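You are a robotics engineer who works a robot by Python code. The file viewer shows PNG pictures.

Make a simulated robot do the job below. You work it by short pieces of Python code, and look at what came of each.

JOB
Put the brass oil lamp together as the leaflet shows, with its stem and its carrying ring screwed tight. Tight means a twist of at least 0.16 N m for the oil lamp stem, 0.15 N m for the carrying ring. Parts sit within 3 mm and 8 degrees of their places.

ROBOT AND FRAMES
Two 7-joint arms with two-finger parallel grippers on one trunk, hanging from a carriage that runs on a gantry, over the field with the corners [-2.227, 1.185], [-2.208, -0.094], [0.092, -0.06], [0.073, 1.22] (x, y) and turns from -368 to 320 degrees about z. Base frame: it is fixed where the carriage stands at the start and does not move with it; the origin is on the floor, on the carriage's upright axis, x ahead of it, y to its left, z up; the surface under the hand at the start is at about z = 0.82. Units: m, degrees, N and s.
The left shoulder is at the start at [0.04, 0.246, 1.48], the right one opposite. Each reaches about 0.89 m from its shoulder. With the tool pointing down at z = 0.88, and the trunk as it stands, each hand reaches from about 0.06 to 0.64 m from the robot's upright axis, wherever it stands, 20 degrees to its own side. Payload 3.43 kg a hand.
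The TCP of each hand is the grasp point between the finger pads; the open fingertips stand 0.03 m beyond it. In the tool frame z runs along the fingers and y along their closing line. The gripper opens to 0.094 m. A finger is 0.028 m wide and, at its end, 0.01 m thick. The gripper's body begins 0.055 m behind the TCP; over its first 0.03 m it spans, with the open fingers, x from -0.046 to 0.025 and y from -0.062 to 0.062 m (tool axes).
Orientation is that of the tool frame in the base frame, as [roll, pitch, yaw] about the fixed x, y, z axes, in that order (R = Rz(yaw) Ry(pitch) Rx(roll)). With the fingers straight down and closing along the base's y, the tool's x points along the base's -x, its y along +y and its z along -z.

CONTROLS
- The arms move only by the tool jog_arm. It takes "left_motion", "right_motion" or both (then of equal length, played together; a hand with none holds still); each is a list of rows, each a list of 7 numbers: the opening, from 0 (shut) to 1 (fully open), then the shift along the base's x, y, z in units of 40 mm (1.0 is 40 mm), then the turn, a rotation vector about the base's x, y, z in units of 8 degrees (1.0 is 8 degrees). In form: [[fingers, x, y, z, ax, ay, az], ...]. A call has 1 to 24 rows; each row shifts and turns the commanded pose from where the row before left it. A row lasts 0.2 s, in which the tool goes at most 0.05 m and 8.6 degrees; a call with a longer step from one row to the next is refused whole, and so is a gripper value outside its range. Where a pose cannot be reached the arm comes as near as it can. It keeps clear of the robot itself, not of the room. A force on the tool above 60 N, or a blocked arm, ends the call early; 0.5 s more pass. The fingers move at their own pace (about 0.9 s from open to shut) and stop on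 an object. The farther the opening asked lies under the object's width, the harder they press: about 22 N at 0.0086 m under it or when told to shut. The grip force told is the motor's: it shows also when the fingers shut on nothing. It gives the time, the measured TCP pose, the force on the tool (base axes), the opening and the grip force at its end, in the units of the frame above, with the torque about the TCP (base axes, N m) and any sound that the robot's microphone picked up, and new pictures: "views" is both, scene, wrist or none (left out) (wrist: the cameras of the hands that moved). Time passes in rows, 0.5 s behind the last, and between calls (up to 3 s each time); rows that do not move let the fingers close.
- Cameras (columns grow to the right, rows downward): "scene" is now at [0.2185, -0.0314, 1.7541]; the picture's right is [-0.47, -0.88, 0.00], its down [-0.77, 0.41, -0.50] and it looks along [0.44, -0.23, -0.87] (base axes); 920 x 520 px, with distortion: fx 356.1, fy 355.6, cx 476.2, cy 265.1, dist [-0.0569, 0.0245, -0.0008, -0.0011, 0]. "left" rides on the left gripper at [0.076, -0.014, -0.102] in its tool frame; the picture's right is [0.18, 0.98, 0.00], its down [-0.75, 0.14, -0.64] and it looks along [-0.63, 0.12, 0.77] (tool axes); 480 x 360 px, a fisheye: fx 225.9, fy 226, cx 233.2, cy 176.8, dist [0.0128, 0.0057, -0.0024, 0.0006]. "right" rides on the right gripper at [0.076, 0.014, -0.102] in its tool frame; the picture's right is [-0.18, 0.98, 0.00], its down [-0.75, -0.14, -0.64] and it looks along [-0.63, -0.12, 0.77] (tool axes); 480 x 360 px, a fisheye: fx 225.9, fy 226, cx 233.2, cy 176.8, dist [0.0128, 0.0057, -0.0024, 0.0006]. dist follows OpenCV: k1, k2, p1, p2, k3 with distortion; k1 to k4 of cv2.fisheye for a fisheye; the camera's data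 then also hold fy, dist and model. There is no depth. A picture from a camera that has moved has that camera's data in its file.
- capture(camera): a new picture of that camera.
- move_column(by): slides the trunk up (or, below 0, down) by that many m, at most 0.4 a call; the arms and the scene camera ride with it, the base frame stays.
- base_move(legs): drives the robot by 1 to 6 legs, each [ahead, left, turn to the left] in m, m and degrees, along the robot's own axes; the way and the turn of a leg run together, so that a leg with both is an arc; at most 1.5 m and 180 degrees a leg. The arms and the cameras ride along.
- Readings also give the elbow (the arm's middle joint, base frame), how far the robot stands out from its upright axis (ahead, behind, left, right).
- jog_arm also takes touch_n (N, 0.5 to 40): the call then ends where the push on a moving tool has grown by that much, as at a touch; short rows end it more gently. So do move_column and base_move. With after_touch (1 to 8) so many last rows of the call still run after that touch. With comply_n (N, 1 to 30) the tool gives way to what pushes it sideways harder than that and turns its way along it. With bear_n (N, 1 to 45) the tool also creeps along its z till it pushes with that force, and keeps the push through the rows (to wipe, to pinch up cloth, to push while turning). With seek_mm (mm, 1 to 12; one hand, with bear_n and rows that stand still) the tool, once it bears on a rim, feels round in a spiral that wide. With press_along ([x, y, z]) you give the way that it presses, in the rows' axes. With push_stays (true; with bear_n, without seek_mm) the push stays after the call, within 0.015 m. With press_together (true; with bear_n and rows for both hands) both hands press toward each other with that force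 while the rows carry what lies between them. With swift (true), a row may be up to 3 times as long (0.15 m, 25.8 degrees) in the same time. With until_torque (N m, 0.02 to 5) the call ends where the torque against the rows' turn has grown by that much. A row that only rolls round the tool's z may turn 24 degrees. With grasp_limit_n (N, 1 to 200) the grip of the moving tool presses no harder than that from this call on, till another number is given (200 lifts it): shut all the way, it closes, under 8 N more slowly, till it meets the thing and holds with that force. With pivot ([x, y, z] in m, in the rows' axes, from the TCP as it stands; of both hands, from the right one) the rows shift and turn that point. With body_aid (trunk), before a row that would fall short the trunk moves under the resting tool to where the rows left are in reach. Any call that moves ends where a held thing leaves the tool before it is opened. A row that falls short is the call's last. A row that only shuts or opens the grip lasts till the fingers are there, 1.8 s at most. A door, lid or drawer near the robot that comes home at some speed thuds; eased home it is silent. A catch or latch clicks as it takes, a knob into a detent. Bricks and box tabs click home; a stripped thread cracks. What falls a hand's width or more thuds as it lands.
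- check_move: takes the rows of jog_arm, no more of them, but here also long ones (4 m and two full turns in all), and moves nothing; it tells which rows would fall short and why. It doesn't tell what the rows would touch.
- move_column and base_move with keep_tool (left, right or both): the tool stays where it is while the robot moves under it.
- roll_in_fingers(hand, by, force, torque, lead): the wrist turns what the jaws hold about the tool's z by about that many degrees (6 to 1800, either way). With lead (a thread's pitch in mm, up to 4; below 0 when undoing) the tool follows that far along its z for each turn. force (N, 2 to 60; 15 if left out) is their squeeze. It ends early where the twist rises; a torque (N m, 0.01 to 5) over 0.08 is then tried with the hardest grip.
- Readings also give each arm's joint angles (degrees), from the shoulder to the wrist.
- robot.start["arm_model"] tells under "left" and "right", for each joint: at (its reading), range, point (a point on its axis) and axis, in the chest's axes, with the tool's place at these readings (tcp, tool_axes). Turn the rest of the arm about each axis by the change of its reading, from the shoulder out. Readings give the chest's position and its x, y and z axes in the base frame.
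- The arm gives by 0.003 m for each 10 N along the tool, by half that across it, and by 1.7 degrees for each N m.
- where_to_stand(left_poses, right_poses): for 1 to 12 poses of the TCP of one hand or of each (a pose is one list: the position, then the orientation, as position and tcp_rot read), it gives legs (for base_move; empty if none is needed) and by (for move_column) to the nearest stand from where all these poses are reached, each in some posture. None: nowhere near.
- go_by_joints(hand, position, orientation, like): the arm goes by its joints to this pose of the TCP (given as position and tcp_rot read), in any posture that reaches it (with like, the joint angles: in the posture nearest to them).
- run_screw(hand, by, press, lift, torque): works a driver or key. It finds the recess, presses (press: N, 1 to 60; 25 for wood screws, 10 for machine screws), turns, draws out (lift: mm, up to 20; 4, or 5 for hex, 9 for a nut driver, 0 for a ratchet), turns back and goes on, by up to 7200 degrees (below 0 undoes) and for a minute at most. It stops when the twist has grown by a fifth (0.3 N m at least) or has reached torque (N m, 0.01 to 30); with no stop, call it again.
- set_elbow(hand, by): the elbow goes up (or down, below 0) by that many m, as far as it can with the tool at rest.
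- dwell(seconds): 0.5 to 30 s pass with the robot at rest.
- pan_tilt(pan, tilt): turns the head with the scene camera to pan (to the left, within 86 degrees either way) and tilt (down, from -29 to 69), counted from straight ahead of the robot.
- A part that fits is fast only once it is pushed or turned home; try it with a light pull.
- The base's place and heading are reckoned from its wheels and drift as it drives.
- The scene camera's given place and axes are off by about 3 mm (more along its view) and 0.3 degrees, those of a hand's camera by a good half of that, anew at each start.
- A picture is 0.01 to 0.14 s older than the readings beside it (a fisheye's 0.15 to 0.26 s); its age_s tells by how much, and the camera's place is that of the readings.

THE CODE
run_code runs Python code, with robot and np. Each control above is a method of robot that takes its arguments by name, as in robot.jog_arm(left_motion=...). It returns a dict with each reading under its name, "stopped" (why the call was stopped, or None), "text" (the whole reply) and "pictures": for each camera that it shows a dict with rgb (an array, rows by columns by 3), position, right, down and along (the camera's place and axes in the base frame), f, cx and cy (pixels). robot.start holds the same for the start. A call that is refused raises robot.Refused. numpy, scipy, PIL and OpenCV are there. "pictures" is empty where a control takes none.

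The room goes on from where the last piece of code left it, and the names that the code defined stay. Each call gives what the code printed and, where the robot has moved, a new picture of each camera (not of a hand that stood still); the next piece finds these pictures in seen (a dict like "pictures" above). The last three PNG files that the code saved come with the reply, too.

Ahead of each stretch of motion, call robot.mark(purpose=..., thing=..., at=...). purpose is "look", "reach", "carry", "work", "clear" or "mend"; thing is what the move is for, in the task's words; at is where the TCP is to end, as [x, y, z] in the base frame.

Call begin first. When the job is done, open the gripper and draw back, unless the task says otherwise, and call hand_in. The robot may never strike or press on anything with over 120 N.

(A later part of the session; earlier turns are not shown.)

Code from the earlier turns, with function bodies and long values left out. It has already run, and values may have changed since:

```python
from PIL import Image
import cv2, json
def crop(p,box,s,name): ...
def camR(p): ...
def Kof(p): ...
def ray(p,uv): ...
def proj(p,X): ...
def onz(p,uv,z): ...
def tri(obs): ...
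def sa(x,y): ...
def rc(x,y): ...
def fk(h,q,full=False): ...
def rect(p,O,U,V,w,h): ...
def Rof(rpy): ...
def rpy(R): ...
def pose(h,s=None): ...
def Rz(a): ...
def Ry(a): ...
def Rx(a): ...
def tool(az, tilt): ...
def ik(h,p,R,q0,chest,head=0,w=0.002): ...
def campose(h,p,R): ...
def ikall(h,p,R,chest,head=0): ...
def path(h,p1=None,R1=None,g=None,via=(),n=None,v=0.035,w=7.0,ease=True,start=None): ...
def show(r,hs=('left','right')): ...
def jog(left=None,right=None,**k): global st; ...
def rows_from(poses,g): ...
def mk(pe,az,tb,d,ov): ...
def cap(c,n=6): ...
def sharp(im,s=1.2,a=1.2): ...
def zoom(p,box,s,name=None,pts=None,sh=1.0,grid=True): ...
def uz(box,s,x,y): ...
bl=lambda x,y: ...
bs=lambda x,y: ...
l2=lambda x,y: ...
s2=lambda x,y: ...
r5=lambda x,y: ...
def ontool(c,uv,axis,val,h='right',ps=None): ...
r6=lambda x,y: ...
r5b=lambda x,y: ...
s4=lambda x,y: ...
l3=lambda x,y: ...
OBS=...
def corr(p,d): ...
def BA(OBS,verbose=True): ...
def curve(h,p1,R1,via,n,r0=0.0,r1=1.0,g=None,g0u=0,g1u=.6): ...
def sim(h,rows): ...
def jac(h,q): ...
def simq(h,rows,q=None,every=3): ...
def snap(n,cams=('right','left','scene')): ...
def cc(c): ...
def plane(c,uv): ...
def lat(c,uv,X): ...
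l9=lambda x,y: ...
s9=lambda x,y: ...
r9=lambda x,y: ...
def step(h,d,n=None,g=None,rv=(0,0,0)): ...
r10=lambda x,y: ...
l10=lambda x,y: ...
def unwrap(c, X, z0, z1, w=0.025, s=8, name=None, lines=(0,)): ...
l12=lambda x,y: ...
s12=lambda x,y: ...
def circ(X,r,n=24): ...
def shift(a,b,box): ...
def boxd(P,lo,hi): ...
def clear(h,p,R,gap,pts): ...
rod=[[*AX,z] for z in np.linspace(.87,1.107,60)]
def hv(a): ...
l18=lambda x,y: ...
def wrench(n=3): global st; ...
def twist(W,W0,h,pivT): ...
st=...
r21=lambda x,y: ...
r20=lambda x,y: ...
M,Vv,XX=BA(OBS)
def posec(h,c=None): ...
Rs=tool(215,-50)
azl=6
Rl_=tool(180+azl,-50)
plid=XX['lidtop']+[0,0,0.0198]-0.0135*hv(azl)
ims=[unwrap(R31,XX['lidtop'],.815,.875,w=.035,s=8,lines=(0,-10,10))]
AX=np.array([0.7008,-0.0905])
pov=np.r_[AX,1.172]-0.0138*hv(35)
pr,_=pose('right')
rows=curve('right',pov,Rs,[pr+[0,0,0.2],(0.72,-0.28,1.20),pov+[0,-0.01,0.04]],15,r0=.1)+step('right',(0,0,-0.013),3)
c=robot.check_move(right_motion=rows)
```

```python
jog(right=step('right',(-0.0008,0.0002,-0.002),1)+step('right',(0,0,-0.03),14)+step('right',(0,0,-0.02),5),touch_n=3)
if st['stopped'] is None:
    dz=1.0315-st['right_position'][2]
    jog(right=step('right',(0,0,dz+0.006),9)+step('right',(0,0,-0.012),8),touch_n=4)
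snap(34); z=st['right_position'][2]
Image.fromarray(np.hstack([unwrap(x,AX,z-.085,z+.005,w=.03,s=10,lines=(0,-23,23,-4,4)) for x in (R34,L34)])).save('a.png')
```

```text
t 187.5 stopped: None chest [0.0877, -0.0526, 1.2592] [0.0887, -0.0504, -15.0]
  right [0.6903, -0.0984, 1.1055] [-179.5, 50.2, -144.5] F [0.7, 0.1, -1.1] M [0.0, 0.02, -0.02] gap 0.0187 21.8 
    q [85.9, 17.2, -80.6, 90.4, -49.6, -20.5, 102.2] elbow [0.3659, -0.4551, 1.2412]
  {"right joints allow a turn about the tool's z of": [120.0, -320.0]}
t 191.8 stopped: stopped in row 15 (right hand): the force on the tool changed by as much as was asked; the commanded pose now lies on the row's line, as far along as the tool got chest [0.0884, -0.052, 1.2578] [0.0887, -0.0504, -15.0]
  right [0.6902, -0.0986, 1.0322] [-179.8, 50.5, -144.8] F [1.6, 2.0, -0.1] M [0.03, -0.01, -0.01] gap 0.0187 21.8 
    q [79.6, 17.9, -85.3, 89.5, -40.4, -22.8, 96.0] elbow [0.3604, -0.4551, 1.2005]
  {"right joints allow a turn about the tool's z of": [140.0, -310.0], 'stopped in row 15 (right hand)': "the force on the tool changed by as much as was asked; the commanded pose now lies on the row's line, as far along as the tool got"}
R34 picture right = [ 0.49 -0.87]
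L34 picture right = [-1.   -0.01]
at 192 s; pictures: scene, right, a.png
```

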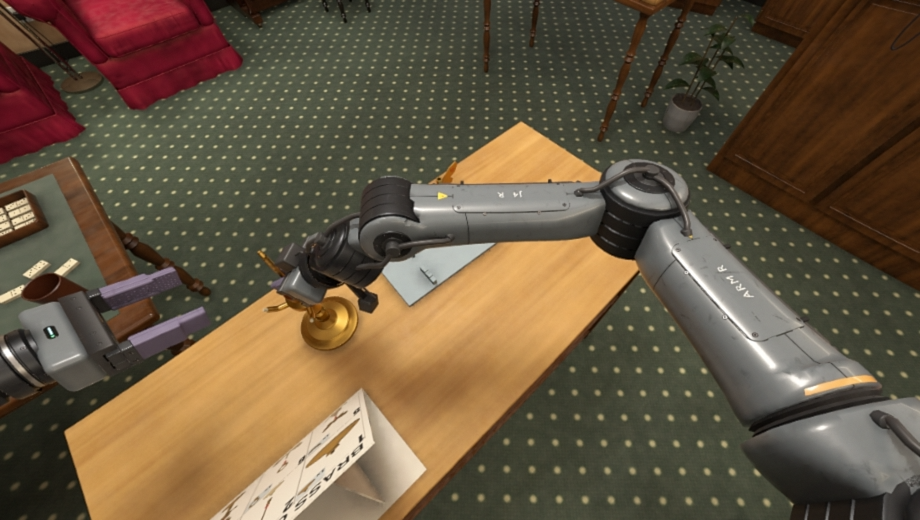

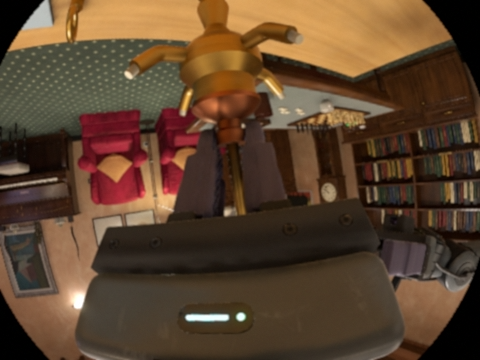

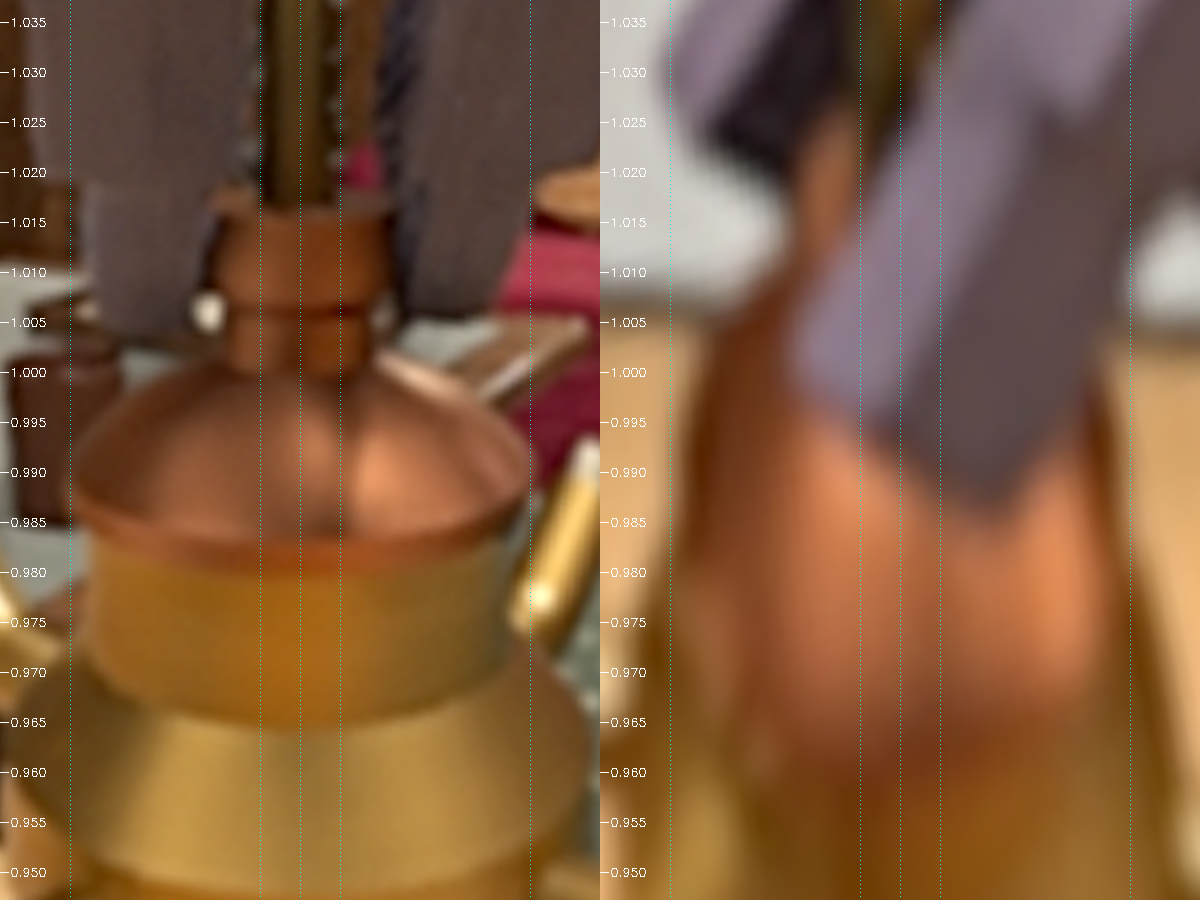

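```python
r30=lambda x,y:uz((20,30),5,x,y)
OBS['refltop']+=[(R30,r30(168,654))]; OBS['spot2']+=[(R30,r30(347,582))]; OBS['lidtop']+=[(R30,r30(1052,373))]; OBS['peg2']+=[(R30,r30(761,153))]
ch=np.array(st['chest position'])
for H in (15,22,28):
    print('H',H)
    for n,h,p_,R_,q0 in [('refl','right',(0.825,-0.50,0.872),tool(275,0),[80,30,-100,40,-65,0,60]),('refl15','right',(0.825,-0.497,0.872),tool(275,15),[80,30,-100,40,-65,0,60]),('over','right',(0.70,-0.09,1.175),tool(215,0),[110,20,-120,80,-70,20,110]),('over305','right',(0.70,-0.09,1.175),tool(305,0),[110,20,-120,80,-70,20,30]),('ring','right',(0.781,-0.2145,0.875),tool(15,0),[80,30,-100,60,-65,0,-60]),('L','left',*pose('left'),st['left_joint angles'])]:
        print(n,ik(h,p_,R_,q0,ch,H))
Image.fromarray(np.hstack([zoom(R30,(385,20,465,130),7),zoom(L18,(125,55,185,115),12)[:770] if False else cv2.resize(zoom(L18,(125,55,180,110),14),(770,770))])).save('a.png')
zoom(R21,(410,45,465,110),10,'b.png'); zoom(L19,(95,75,155,130),12,'c.png');
```

```text
H 15
refl (array([  80.,   33., -147.,   14.,  -47.,   53.,   20.]), 13.7, array([ 0.5096, -0.3702,  1.1816]))
refl15 (array([  80.,   28., -147.,   15.,  -56.,   38.,   18.]), 8.5, array([ 0.5159, -0.3434,  1.1809]))
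over (array([ 125.,   19., -121.,   72.,  -84.,   37.,  115.]), 0.0, array([ 0.4824, -0.2898,  1.4326]))
over305 (array([ 125.,   19., -121.,   72.,  -84.,   37.,   25.]), 0.0, array([ 0.4824, -0.2898,  1.4326]))
ring (array([  84.,   27., -106.,   45.,  -73.,    9.,  -70.]), 0.0, array([ 0.5259, -0.3222,  1.2175]))
L (array([  92.,   20.,  -97.,   67.,  -24.,   50., -111.]), 0.0, array([0.3583, 0.3657, 1.2637]))
H 22
refl (array([  79.,   41., -147.,   13.,  -50.,   56.,   17.]), 1.5, array([ 0.5341, -0.3625,  1.1793]))
refl15 (array([  84.,   41., -139.,   24.,  -61.,   29.,   13.]), 0.0, array([ 0.5406, -0.3585,  1.2046]))
over (array([ 129.,   30., -124.,   82.,  -84.,   34.,  120.]), 0.0, array([ 0.5038, -0.3095,  1.4366]))
over305 (array([ 129.,   30., -124.,   82.,  -84.,   34.,   30.]), 0.0, array([ 0.5038, -0.3095,  1.4366]))
ring (array([  84.,   42., -102.,   59.,  -73.,    4.,  -65.]), 0.0, array([ 0.5441, -0.3538,  1.221 ]))
L (array([  93.,    8., -101.,   56.,  -21.,   56., -110.]), 0.0, array([0.3431, 0.3317, 1.267 ]))
H 28
refl (array([  84.,   54., -139.,   26.,  -56.,   44.,   11.]), 0.0, array([ 0.5493, -0.3832,  1.2122]))
refl15 (array([  82.,   56., -117.,   33.,  -68.,   10.,    5.]), 0.0, array([ 0.5474, -0.3886,  1.2155]))
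over (array([ 134.,   39., -128.,   89.,  -84.,   33.,  124.]), 0.0, array([ 0.5188, -0.3215,  1.4384]))
over305 (array([ 134.,   39., -128.,   89.,  -84.,   33.,   34.]), 0.0, array([ 0.5188, -0.3215,  1.4384]))
ring (array([  83.,   54., -101.,   67.,  -73.,    2.,  -62.]), 0.0, array([ 0.5561, -0.37  ,  1.2244]))
L (array([  93.,   -4., -104.,   45.,  -17.,   63., -107.]), 0.0, array([0.3299, 0.2946, 1.2656]))
at 192 s; pictures: a.png, b.png, c.png
```

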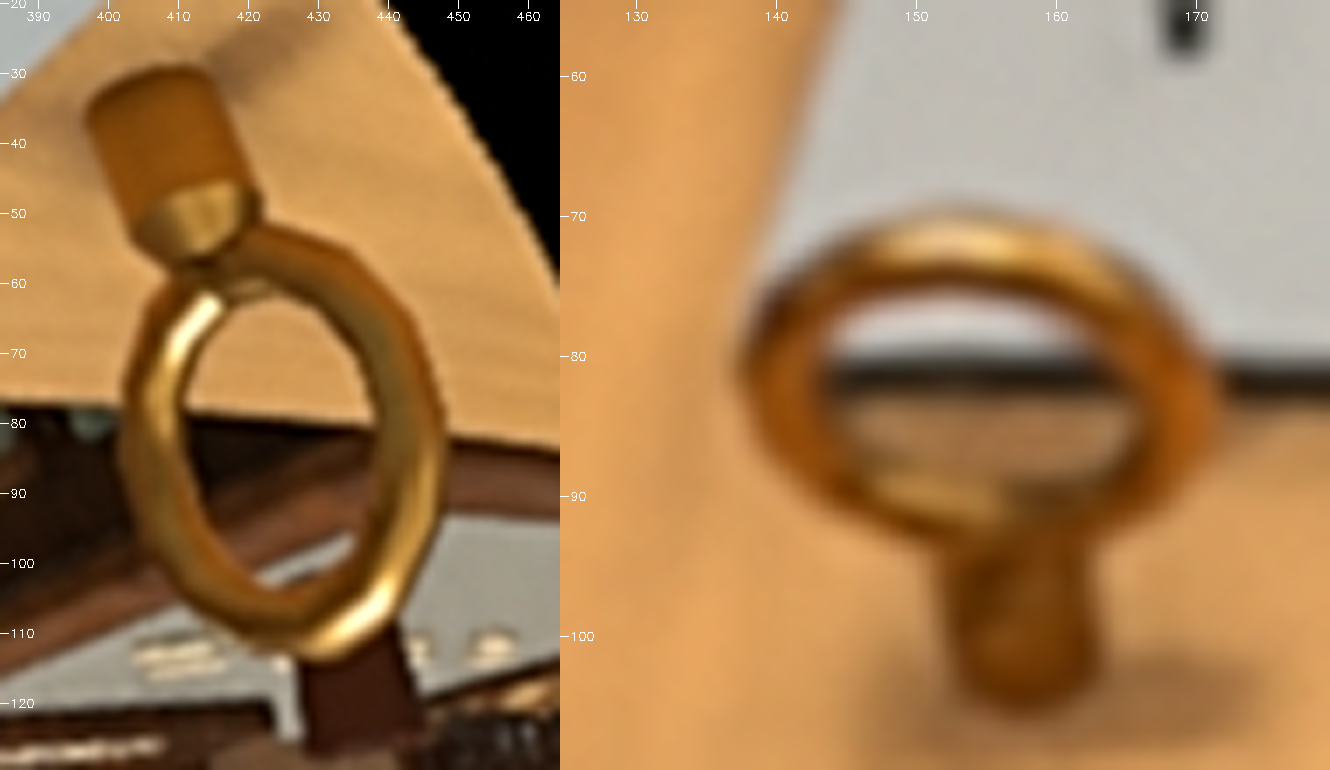

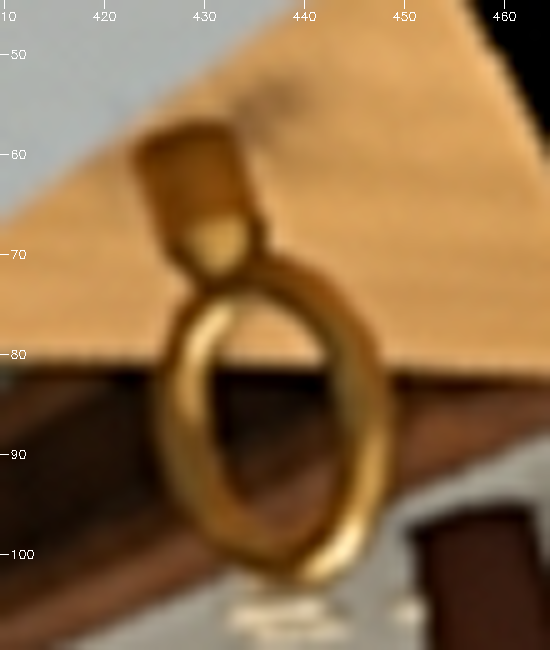

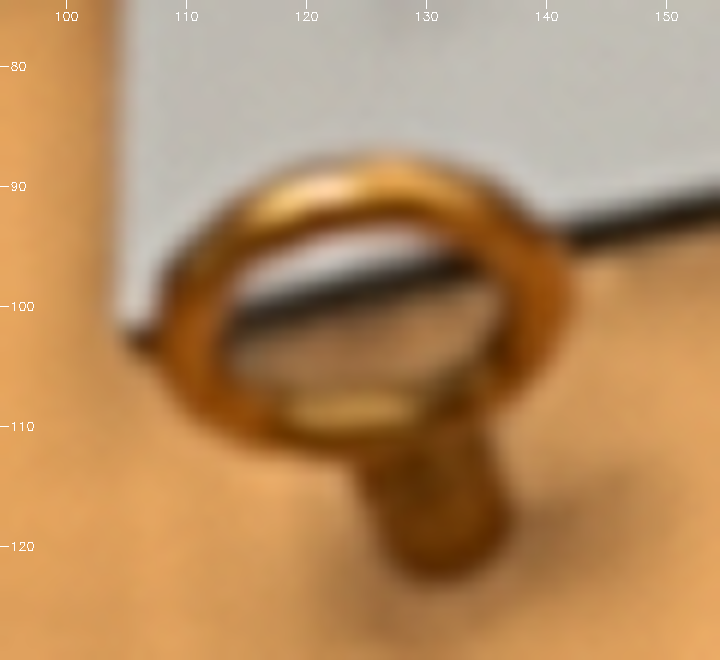

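```python
robot.mark(purpose='clear',thing='oil lamp lid',at=[0.65,-0.15,1.05])
jog(right=step('right',(0,0,0),2,g=0.42))
pr,_=pose('right')
rowsR=curve('right',(0.72,-0.43,0.985),tool(235,-25),[pr+0.11*hv(215)+[0,0,0.06],(0.66,-0.34,1.03)],13,r0=.25)
rowsL=curve('left',np.r_[AX,1.14]-0.135*hv(-62),tool(-62,68),[(0.665,0.04,1.135)],13)
for p_,R_ in sim('right',rowsR)[:6]: print(p_,clear('right',p_,R_,.039,rod))
simq('right',rowsR,every=6);simq('left',rowsL,every=6)
c=robot.check_move(right_motion=rowsR,left_motion=rowsL);print(c['text'])
if 'every row' in c['text']:
    robot.mark(purpose='reach',thing='butterfly reflector',at=[0.825,-0.50,0.872])
    jog(right=rowsR,left=rowsL); snap(35)
    if st['stopped'] is None and st['left_elbow'][2]>1.2 and st['right_joint angles'][5]>-50:
        st=robot.base_move(legs=[[0,0,44]],keep_tool='both'); show(st); snap(36)
        Image.fromarray(np.hstack([L35['rgb'],L36['rgb']])).save('a.png')
```

```text
t 193.1 stopped: None chest [0.0881, -0.0523, 1.2578] [0.0887, -0.0504, -15.0]
  right [0.6897, -0.0999, 1.0338] [-179.8, 50.5, -144.9] F [0.1, 1.0, -0.4] M [0.05, -0.03, -0.01] gap 0.0394 0.0 
    q [79.6, 18.0, -85.3, 89.7, -40.4, -22.9, 96.0] elbow [0.3604, -0.4551, 1.2005]
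  {'left_mean force': [0.04, -0.06, 0.04], 'right_mean force': [0.78, 0.99, -0.22], "right joints allow a turn about the tool's z of": [140.0, -310.0]}
[ 0.6789 -0.1087  1.0409] [0.042 0.144 0.017]
[ 0.6608 -0.1316  1.0518] [0.071 0.172 0.025]
[ 0.6493 -0.16    1.0574] [0.097 0.198 0.05 ]
[ 0.6443 -0.1909  1.058 ] [0.121 0.222 0.075]
[ 0.6444 -0.222   1.0549] [0.143 0.246 0.102]
[ 0.6481 -0.2525  1.0493] [0.164 0.268 0.129]
1 [ 80.  20. -85.  93. -42. -23.  97.] [ 0.3543 -0.4695  1.2038]
7 [ 84.  40. -84.  94. -51.  -2.  85.] [ 0.286  -0.5572  1.2339]
13 [  92.   18. -107.   35.  -64.   33.   46.] [ 0.366  -0.4571  1.2599]
1 [  88.   72.  -91.  103.  -25.   34. -107.] [0.4006 0.4425 1.252 ]
7 [  87.   79.  -90.  116.  -21.   18. -100.] [0.3673 0.4657 1.2522]
13 [ 87.  82. -90. 127. -20.   1. -93.] [0.3496 0.4758 1.2532]
every row is in reach
t 196.1 stopped: None chest [0.0881, -0.0523, 1.2578] [0.0886, -0.0504, -15.0]
  left [0.6397, 0.0267, 1.1379] [179.6, -68.1, -61.8] F [0.0, 0.2, -0.2] M [-0.04, 0.01, 0.01] gap 0.0754 0.0 
    q [85.2, 81.6, -89.1, 126.5, -19.4, 1.2, -93.4] elbow [0.3484, 0.4734, 1.2499]
  right [0.7179, -0.4271, 0.9835] [-179.9, 24.8, -124.8] F [1.1, -0.5, 0.3] M [-0.01, 0.0, -0.01] gap 0.0394 0.0 
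    q [91.4, 18.3, -104.9, 36.7, -64.3, 30.8, 45.9] elbow [0.3641, -0.4593, 1.2579]
  {"left joints allow a turn about the tool's z of": [80.0, -260.0], "right joints allow a turn about the tool's z of": [140.0, -260.0]}
t 202.5 stopped: None chest [0.0881, -0.0523, 1.2575] [0.0883, -0.0539, 28.4]
  left [0.639, 0.0206, 1.1373] [-180.0, -68.2, -62.7] F [0.0, 0.0, -0.8] M [0.02, 0.0, -0.02] gap 0.0754 0.1 
    q [88.0, 14.4, -90.6, 84.7, -22.6, 18.9, -99.9] elbow [0.2768, 0.3911, 1.2448]
  right [0.7133, -0.435, 0.9846] [-179.8, 24.5, -125.6] F [0.4, 0.5, -0.3] M [0.01, 0.01, -0.01] gap 0.0394 0.0 
    q [88.3, 102.4, -93.9, 92.3, -64.1, 14.2, 56.6] elbow [0.3658, -0.5634, 1.2604]
at 202 s; pictures: scene, right, left, a.png
```

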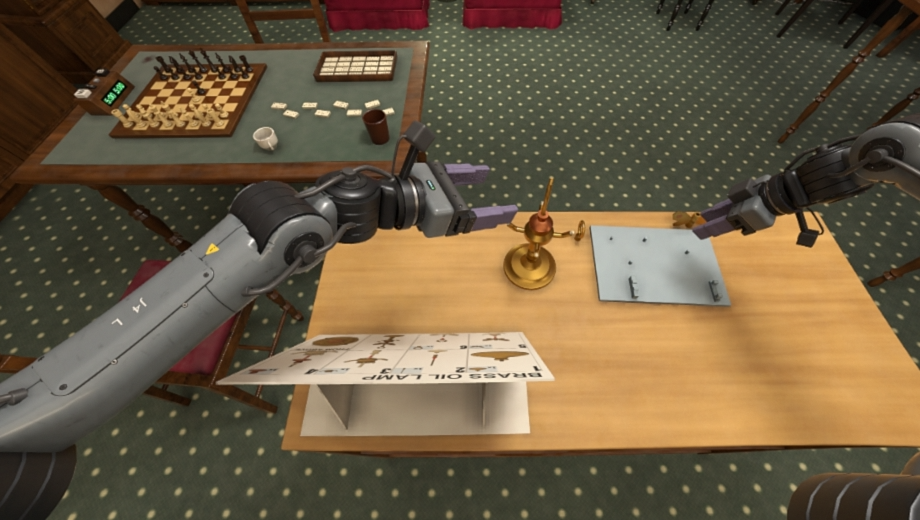

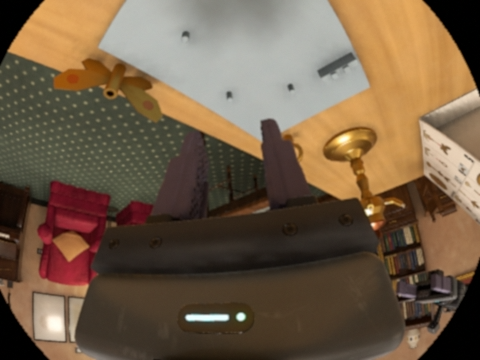

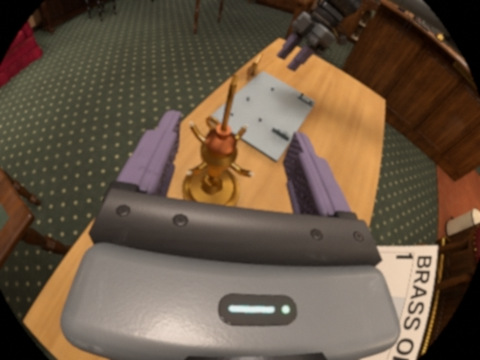

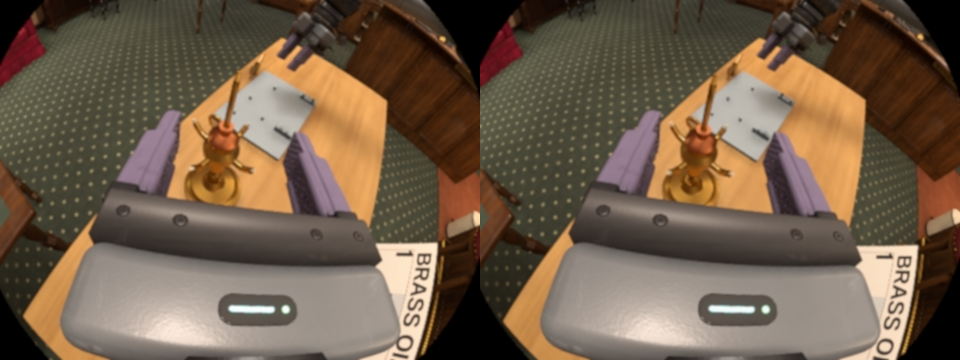

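```python
pts=[XX[k] for k in ['refltop','spot1','spot2','peg2','matFR','matNL','matFL','matNR']]+[[*AX,1.1065]]
zoom(cc(R36),(45,20,245,130),6,'a.png',pts=pts); zoom(cc(S36),(495,165,740,315),5,'b.png',pts=pts); zoom(cc(R35),(45,20,245,130),6,'c.png',pts=pts);
print(st['chest axes'],S36['position'])
```

```text
[[0.8783, 0.4782, -0.0001], [-0.4782, 0.8783, 0.0], [0.0, 0.0, 1.0]] [0.2948 0.0242 1.5327]
at 202 s; pictures: a.png, b.png, c.png
```

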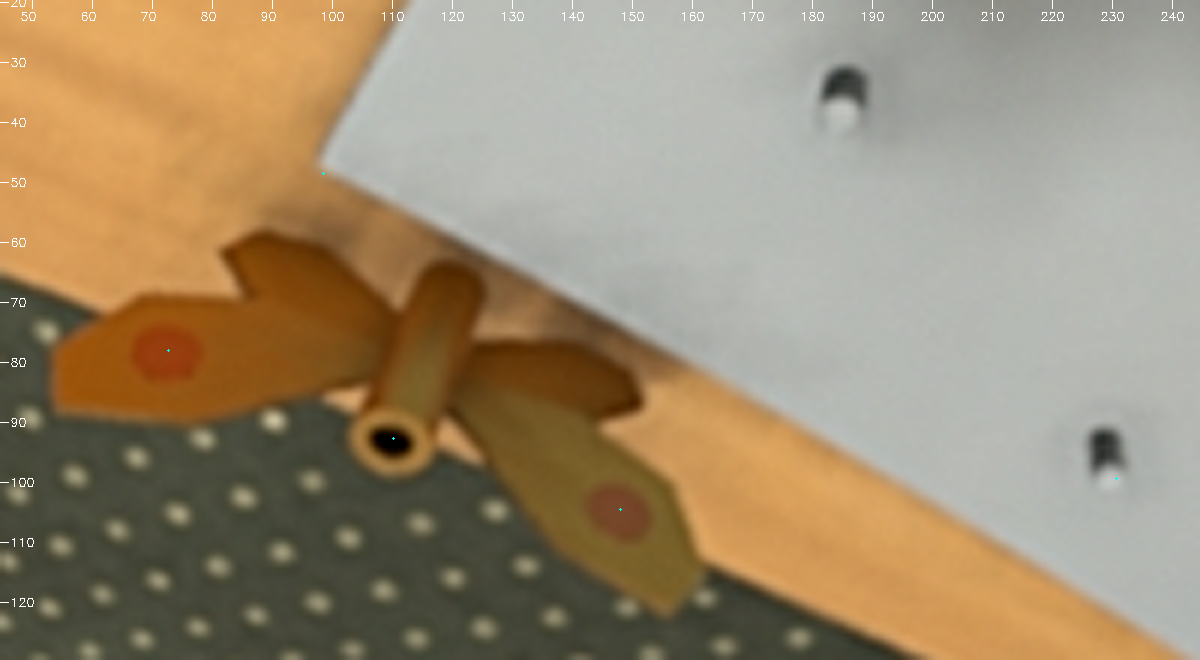

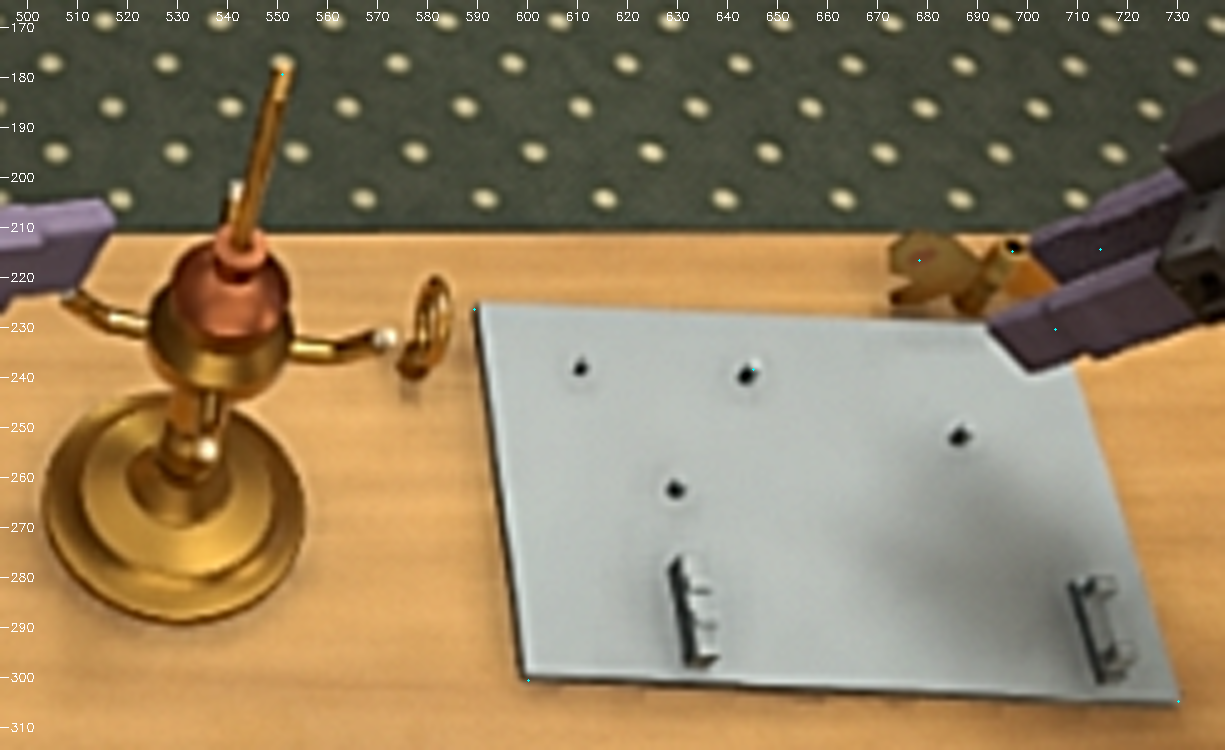

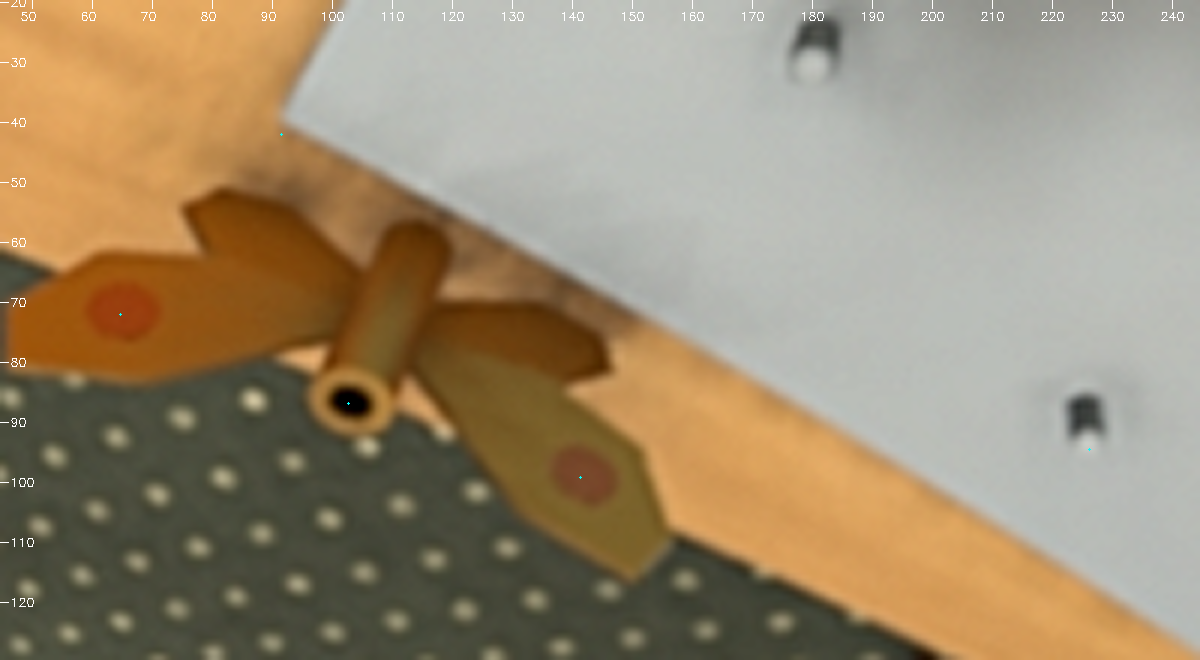

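```python
hd=28.56
Rb=tool(275.1,10); pb=np.array([0.8257,-0.5008,0.853])-0.018*Rb[:,2]
rows=curve('right',pb+[0,0,0.04],Rb,[(0.81,-0.49,0.985)],10,r1=.85,g=0.34)
simq('right',rows+step('right',(0,0,-0.04),2))
c=robot.check_move(right_motion=rows+step('right',(0,0,-0.04),2,g=.34));print(c['text'])
if 'every row' in c['text']:
    jog(right=rows); snap(37)
    zoom(cc(R37),(160,20,310,215),5,'a.png',pts=[XX[k] for k in ['refltop','spot1','spot2']])
```

```text
1 [ 88. 100. -92.  89. -68.  13.  52.] [ 0.3807 -0.5596  1.2574]
4 [ 87.  85. -90.  67. -81.   7.  28.] [ 0.4566 -0.5126  1.2544]
7 [ 87.  69. -96.  44. -82.   0.   4.] [ 0.5178 -0.4469  1.2471]
10 [  82.   59. -102.   28.  -77.    4.   -6.] [ 0.5454 -0.3976  1.2246]
12 [  76.   54. -104.   20.  -72.   10.   -7.] [ 0.5528 -0.3712  1.197 ]
every row is in reach
t 205.0 stopped: None chest [0.0874, -0.0535, 1.2575] [0.0883, -0.0539, 28.3]
  right [0.8238, -0.4965, 0.9101] [179.7, -9.8, -85.0] F [-0.1, 0.1, -0.2] M [0.01, 0.0, 0.0] gap 0.0333 0.0 
    q [85.4, 59.4, -110.9, 30.9, -74.4, 10.1, -1.8] elbow [0.5438, -0.3989, 1.2343]
  {"right joints allow a turn about the tool's z of": [190.0, -180.0]}
at 205 s; pictures: scene, right, a.png
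```

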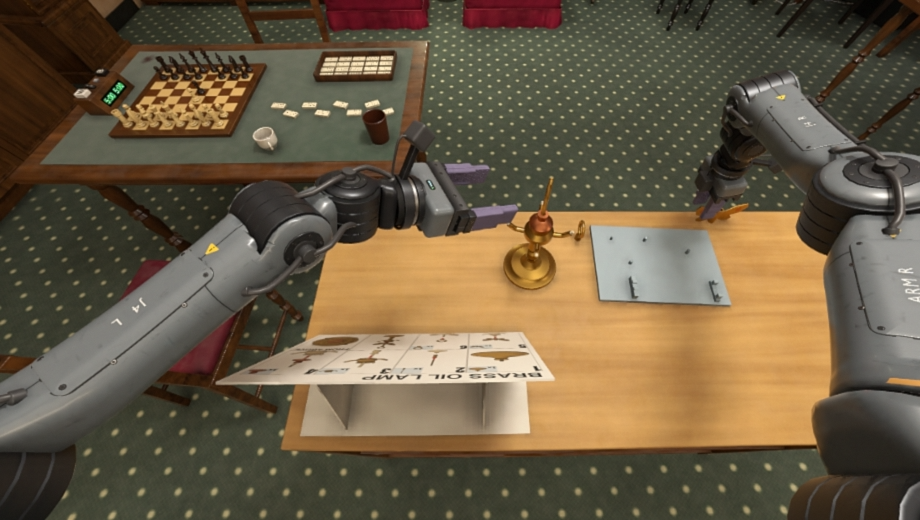

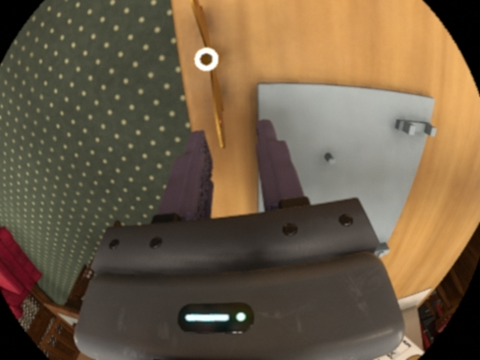

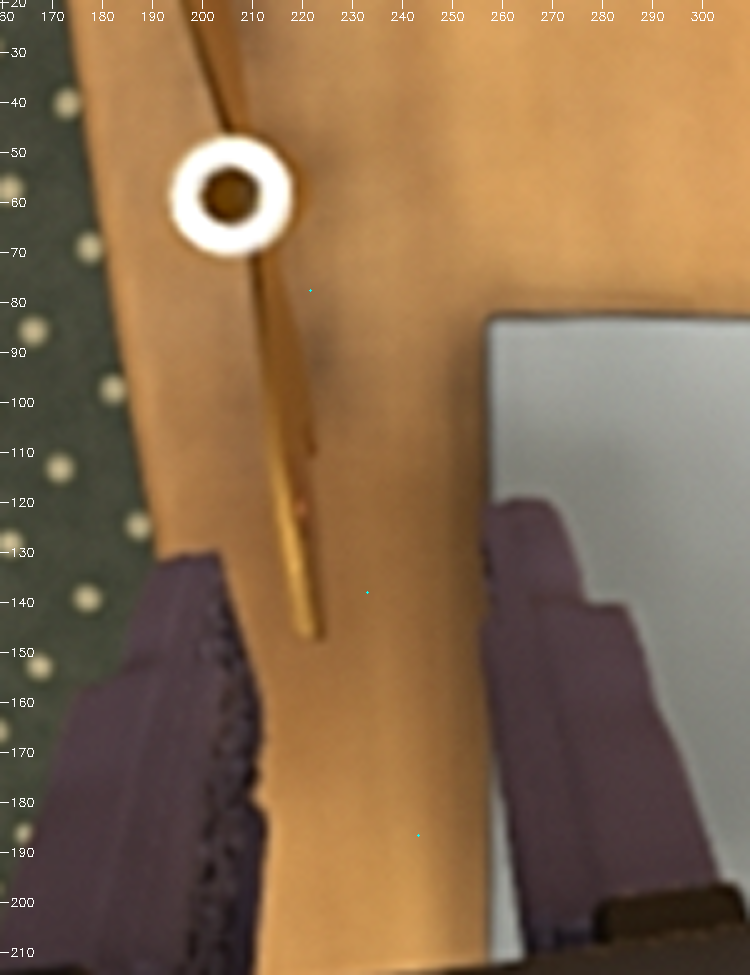

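```python
snap(38)
r37=lambda x,y:uz((160,20),5,x,y)
c=cc(R37)
print('board FR',onz(c,r37(491,320),.829),XX['matFR'])
print('tube',onz(c,r37(231,195),.864),'dia',np.linalg.norm(onz(c,r37(171,195),.864)-onz(c,r37(292,195),.864)))
print('spot2',onz(c,r37(302,508),.8615))
print(shift(R37,R38,(185,35,230,150)))
print(st['text'])
Image.fromarray(np.vstack([zoom(x,(570,180,770,260),6) for x in (S36,S38)])).save('a.png'); zoom(R38,(165,0,265,160),7,'b.png');
```

```text
board FR [ 0.8017 -0.5363  0.829 ] [ 0.8048 -0.5352  0.8287]
tube [ 0.8384 -0.5619  0.864 ] dia 0.0169185194059946
spot2 [ 0.834  -0.5142  0.8615]
(array([0.32, 0.15]), 0.997)
clock: 205.0
left_position: [0.6391, 0.0204, 1.1375]
left_tcp_rot: [-180.0, -68.2, -62.7]
left_wrist_force: [-0.3, -1.0, 0.1]
left_moment: [-0.02, -0.02, -0.02]
left_finger_gap: 0.0754
left_gripper_force: 0.1
left_joint angles: [88.1, 14.5, -90.5, 84.7, -22.7, 18.8, -99.9]
left_elbow: [0.2721, 0.3907, 1.2443]
right_position: [0.8238, -0.4965, 0.9101]
right_tcp_rot: [179.7, -9.8, -85.0]
right_wrist_force: [-0.1, 0.1, -0.2]
right_moment: [0.01, 0.0, 0.0]
right_finger_gap: 0.0333
right_gripper_force: 0.0
right_joint angles: [85.4, 59.4, -110.9, 30.9, -74.4, 10.1, -1.8]
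right_elbow: [0.5438, -0.3989, 1.2343]
right joints allow a turn about the tool's z of: [190.0, -180.0]
trunk travel left (down, up): [-0.411, 0.37]
robot x, y, heading: [0.0883, -0.0539, 28.3]
stands out: [0.574, 0.094, 0.365, 0.816]
chest position: [0.0874, -0.0535, 1.2575]
chest axes: [[0.8784, 0.4779, 0.0], [-0.4779, 0.8784, 0.0], [0.0, 0.0, 1.0]]
head pan, tilt: [-28.2, 60.2]
at 205 s; pictures: a.png, b.png
```

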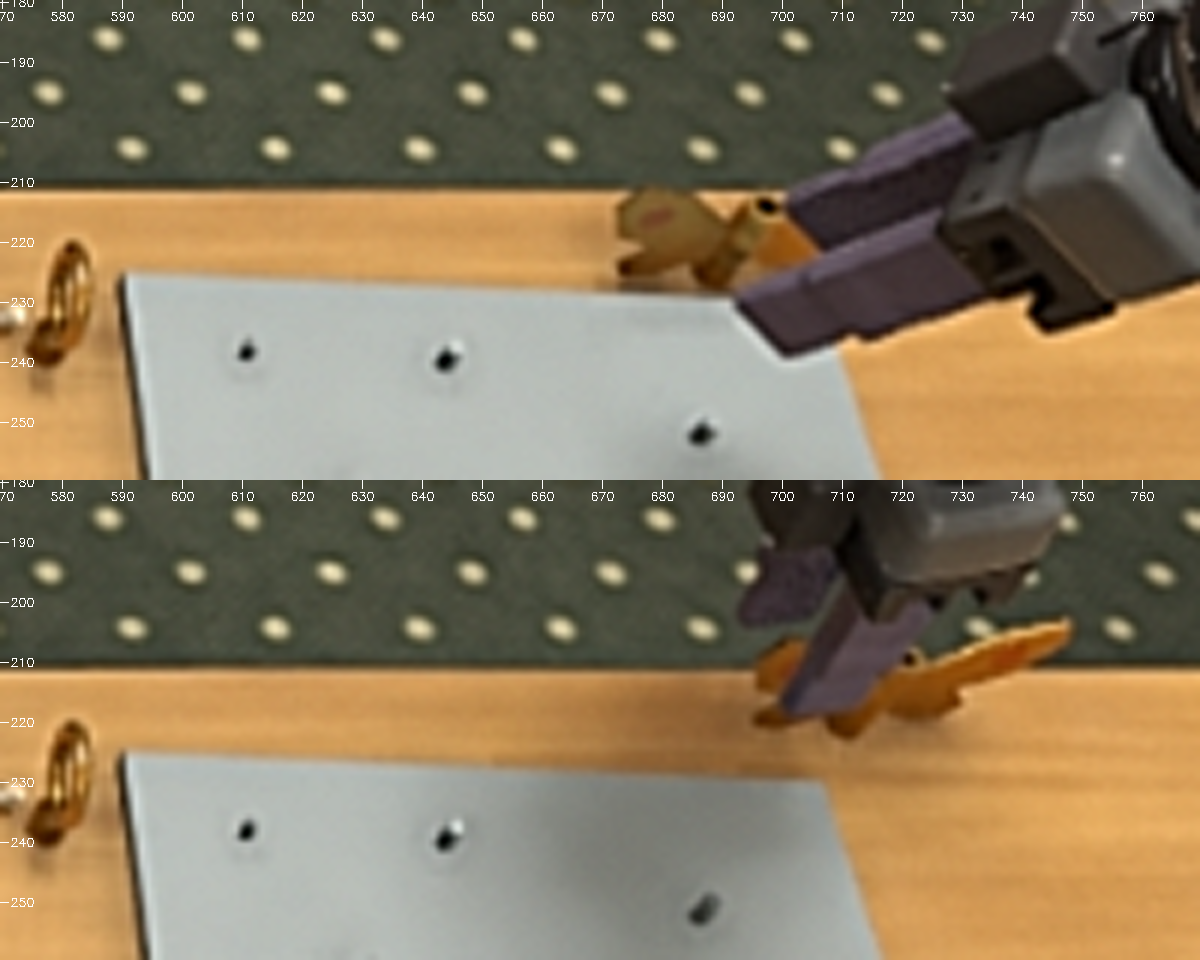

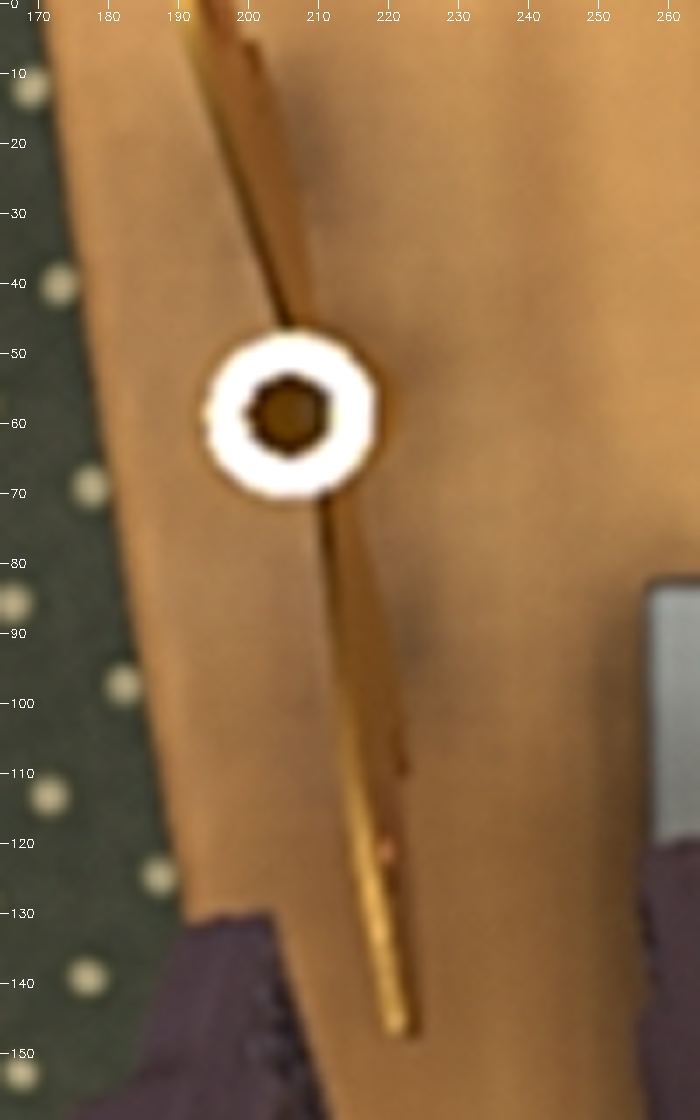

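```python
r38=lambda x,y:uz((165,0),7,x,y); c=cc(R38)
T=onz(c,r38(290,413),.864); Wt=onz(c,r38(399,1030),.880); print(T,Wt,np.degrees(np.arctan2(*(Wt-T)[1::-1])))
print(tri([(c,r38(290,413)),(cc(S38),uz((570,180),6,909,657-480))]))
ch=np.array(st['chest position'])
for t in (15,22,30):
    Rb=tool(275,t); pb=np.r_[T[:2],0.853]-0.018*Rb[:,2]
    rows=curve('right',pb+[0,0,0.035],Rb,[(0.833,-0.51,0.915)],6)+step('right',(0,0,-0.035),3)
    print(t,robot.check_move(right_motion=rows)['text'],ik('right',pb,Rb,st['right_joint angles'],ch,hd),ik('right',pb,Rb,[65,50,-60,20,-60,-60,-50],ch,hd))
```

```text
[ 0.8383 -0.5619  0.864 ] [ 0.833  -0.5007  0.88  ] 94.95685903624026
(array([ 0.838 , -0.5614,  0.8703]), [array([-0.8,  0.8]), array([0.2, 0.2])])
15 every row is in reach (array([  74.,   48., -147.,   11.,  -51.,   45.,   14.]), 1.4, array([ 0.5511, -0.3549,  1.1667])) (array([ 64.,  54., -17.,   2., -47., -58., -66.]), 0.0, array([ 0.5435, -0.3902,  1.1919]))
22 every row is in reach (array([  77.,   48., -143.,   17.,  -57.,   32.,   13.]), 0.0, array([ 0.5556, -0.352 ,  1.1798])) (array([ 64.,  53., -37.,   6., -57., -49., -47.]), 0.0, array([ 0.5469, -0.3786,  1.1843]))
30 every row is in reach (array([  75.,   47., -132.,   16.,  -63.,   15.,    8.]), 0.0, array([ 0.5573, -0.3418,  1.1746])) (array([ 60.,  55., -48.,  18., -62., -47., -31.]), 0.0, array([ 0.5385, -0.388 ,  1.1685]))
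at 205 s; pictures: scene
```

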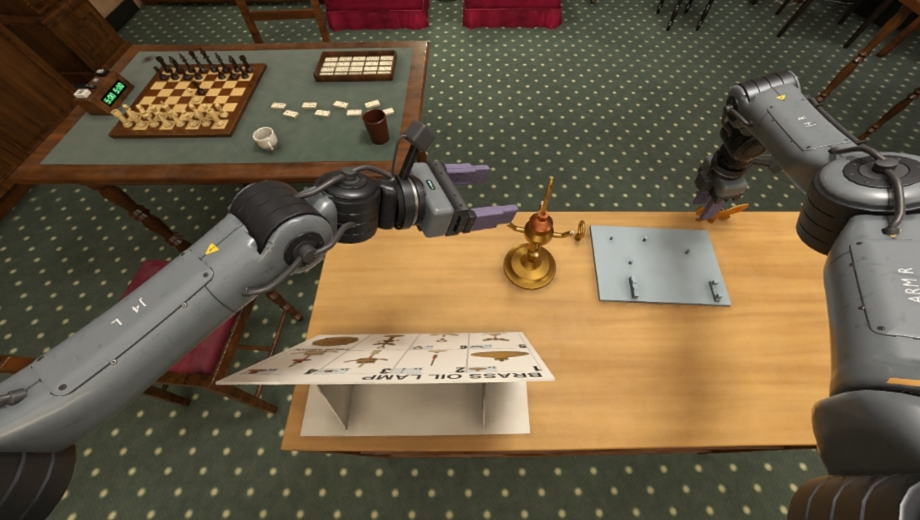

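```python
Rb=tool(275,28); pb=np.array([0.8385,-0.5617,0.853])-0.018*Rb[:,2]
robot.mark(purpose='reach',thing='butterfly reflector',at=list(map(float,pb)))
jog(right=curve('right',pb+[0,0,0.028],Rb,[(0.836,-0.51,0.917)],8,g=0.42,g1u=.2)); snap(39)
T=np.array([0.8385,-0.5617,0.864])
zoom(cc(R39),(160,20,310,215),5,'a.png',pts=[T,T+0.05*hv(95),T-0.05*hv(95),T-[0,0,.043]]);
```

```text
t 207.5 stopped: None chest [0.0873, -0.0536, 1.2574] [0.0883, -0.0539, 28.4]
  right [0.8387, -0.5535, 0.8989] [-179.9, -28.3, -85.0] F [-0.8, 0.3, 0.0] M [-0.02, -0.02, -0.02] gap 0.0398 0.1 
    q [78.8, 50.5, -118.9, 16.8, -68.4, 4.7, -1.9] elbow [0.5617, -0.3583, 1.1964]
  {"right joints allow a turn about the tool's z of": [180.0, -180.0]}
at 208 s; pictures: scene, right, a.png
```

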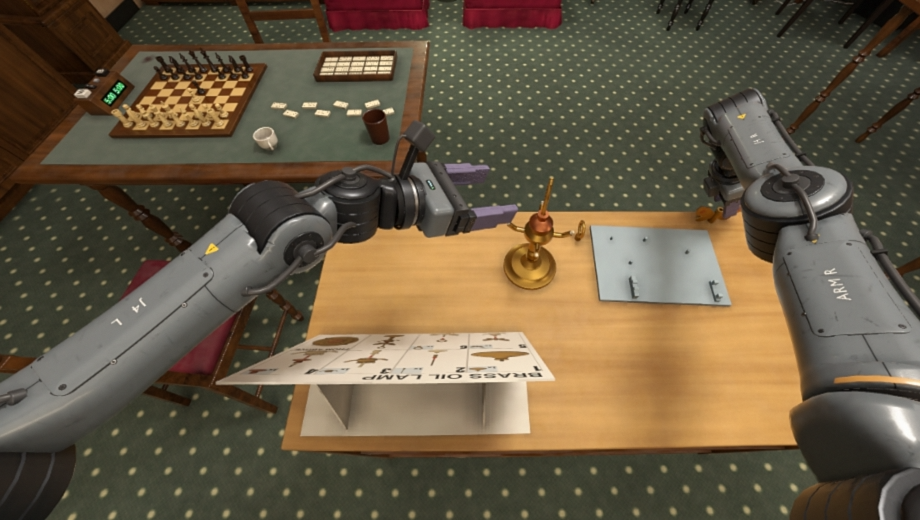

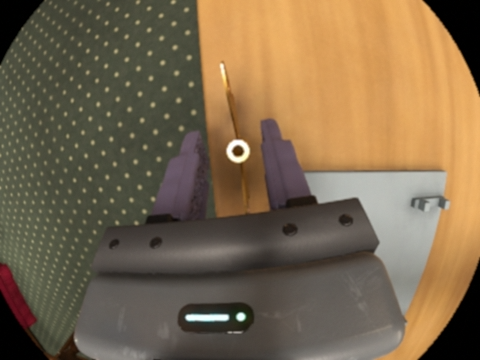

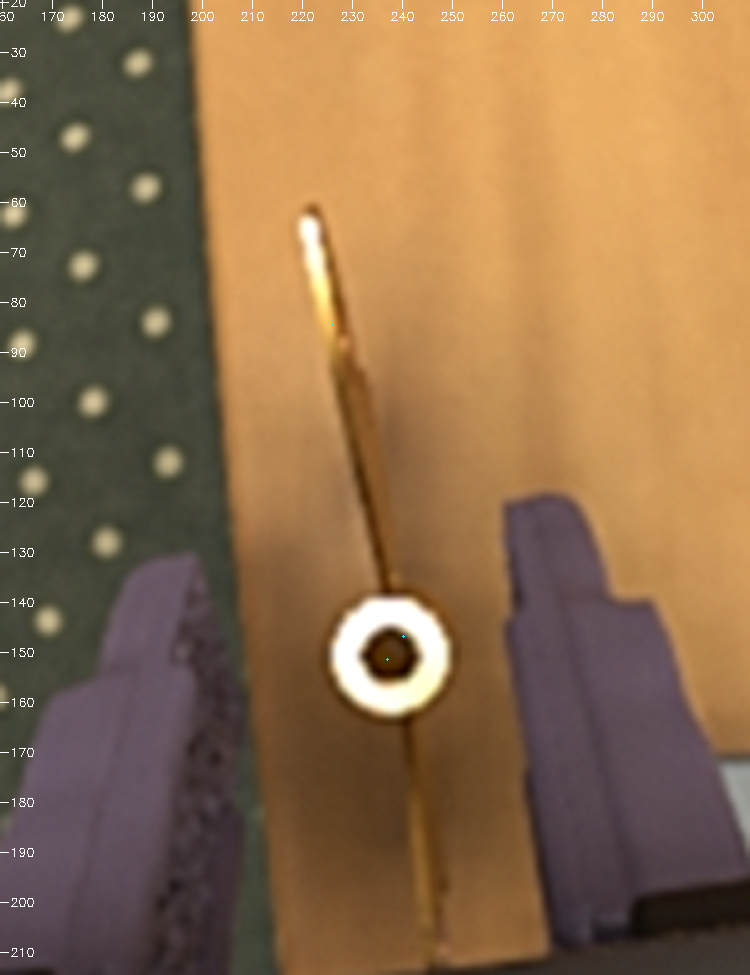

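```python
jog(right=step('right',(-0.0008,0,-0.029),6,g=0.36)); snap(40,('right',))
p,R=pose('right')
zoom(cc(R40),(185,100,285,200),9,'a.png',pts=[T]);
print(R.T@(T-p))
```

```text
t 209.1 stopped: None chest [0.088, -0.0521, 1.2594] [0.0883, -0.0539, 28.3]
  right [0.8392, -0.5527, 0.8676] [-179.9, -28.2, -85.0] F [0.1, 0.0, -0.9] M [0.06, 0.01, -0.01] gap 0.0335 0.1 
    q [74.3, 45.7, -137.0, 13.5, -60.5, 22.5, 9.6] elbow [0.5586, -0.3348, 1.168]
  {"right joints allow a turn about the tool's z of": [160.0, -190.0]}
[0.0061 0.0015 0.0074]
at 209 s; pictures: scene, right, a.png
```

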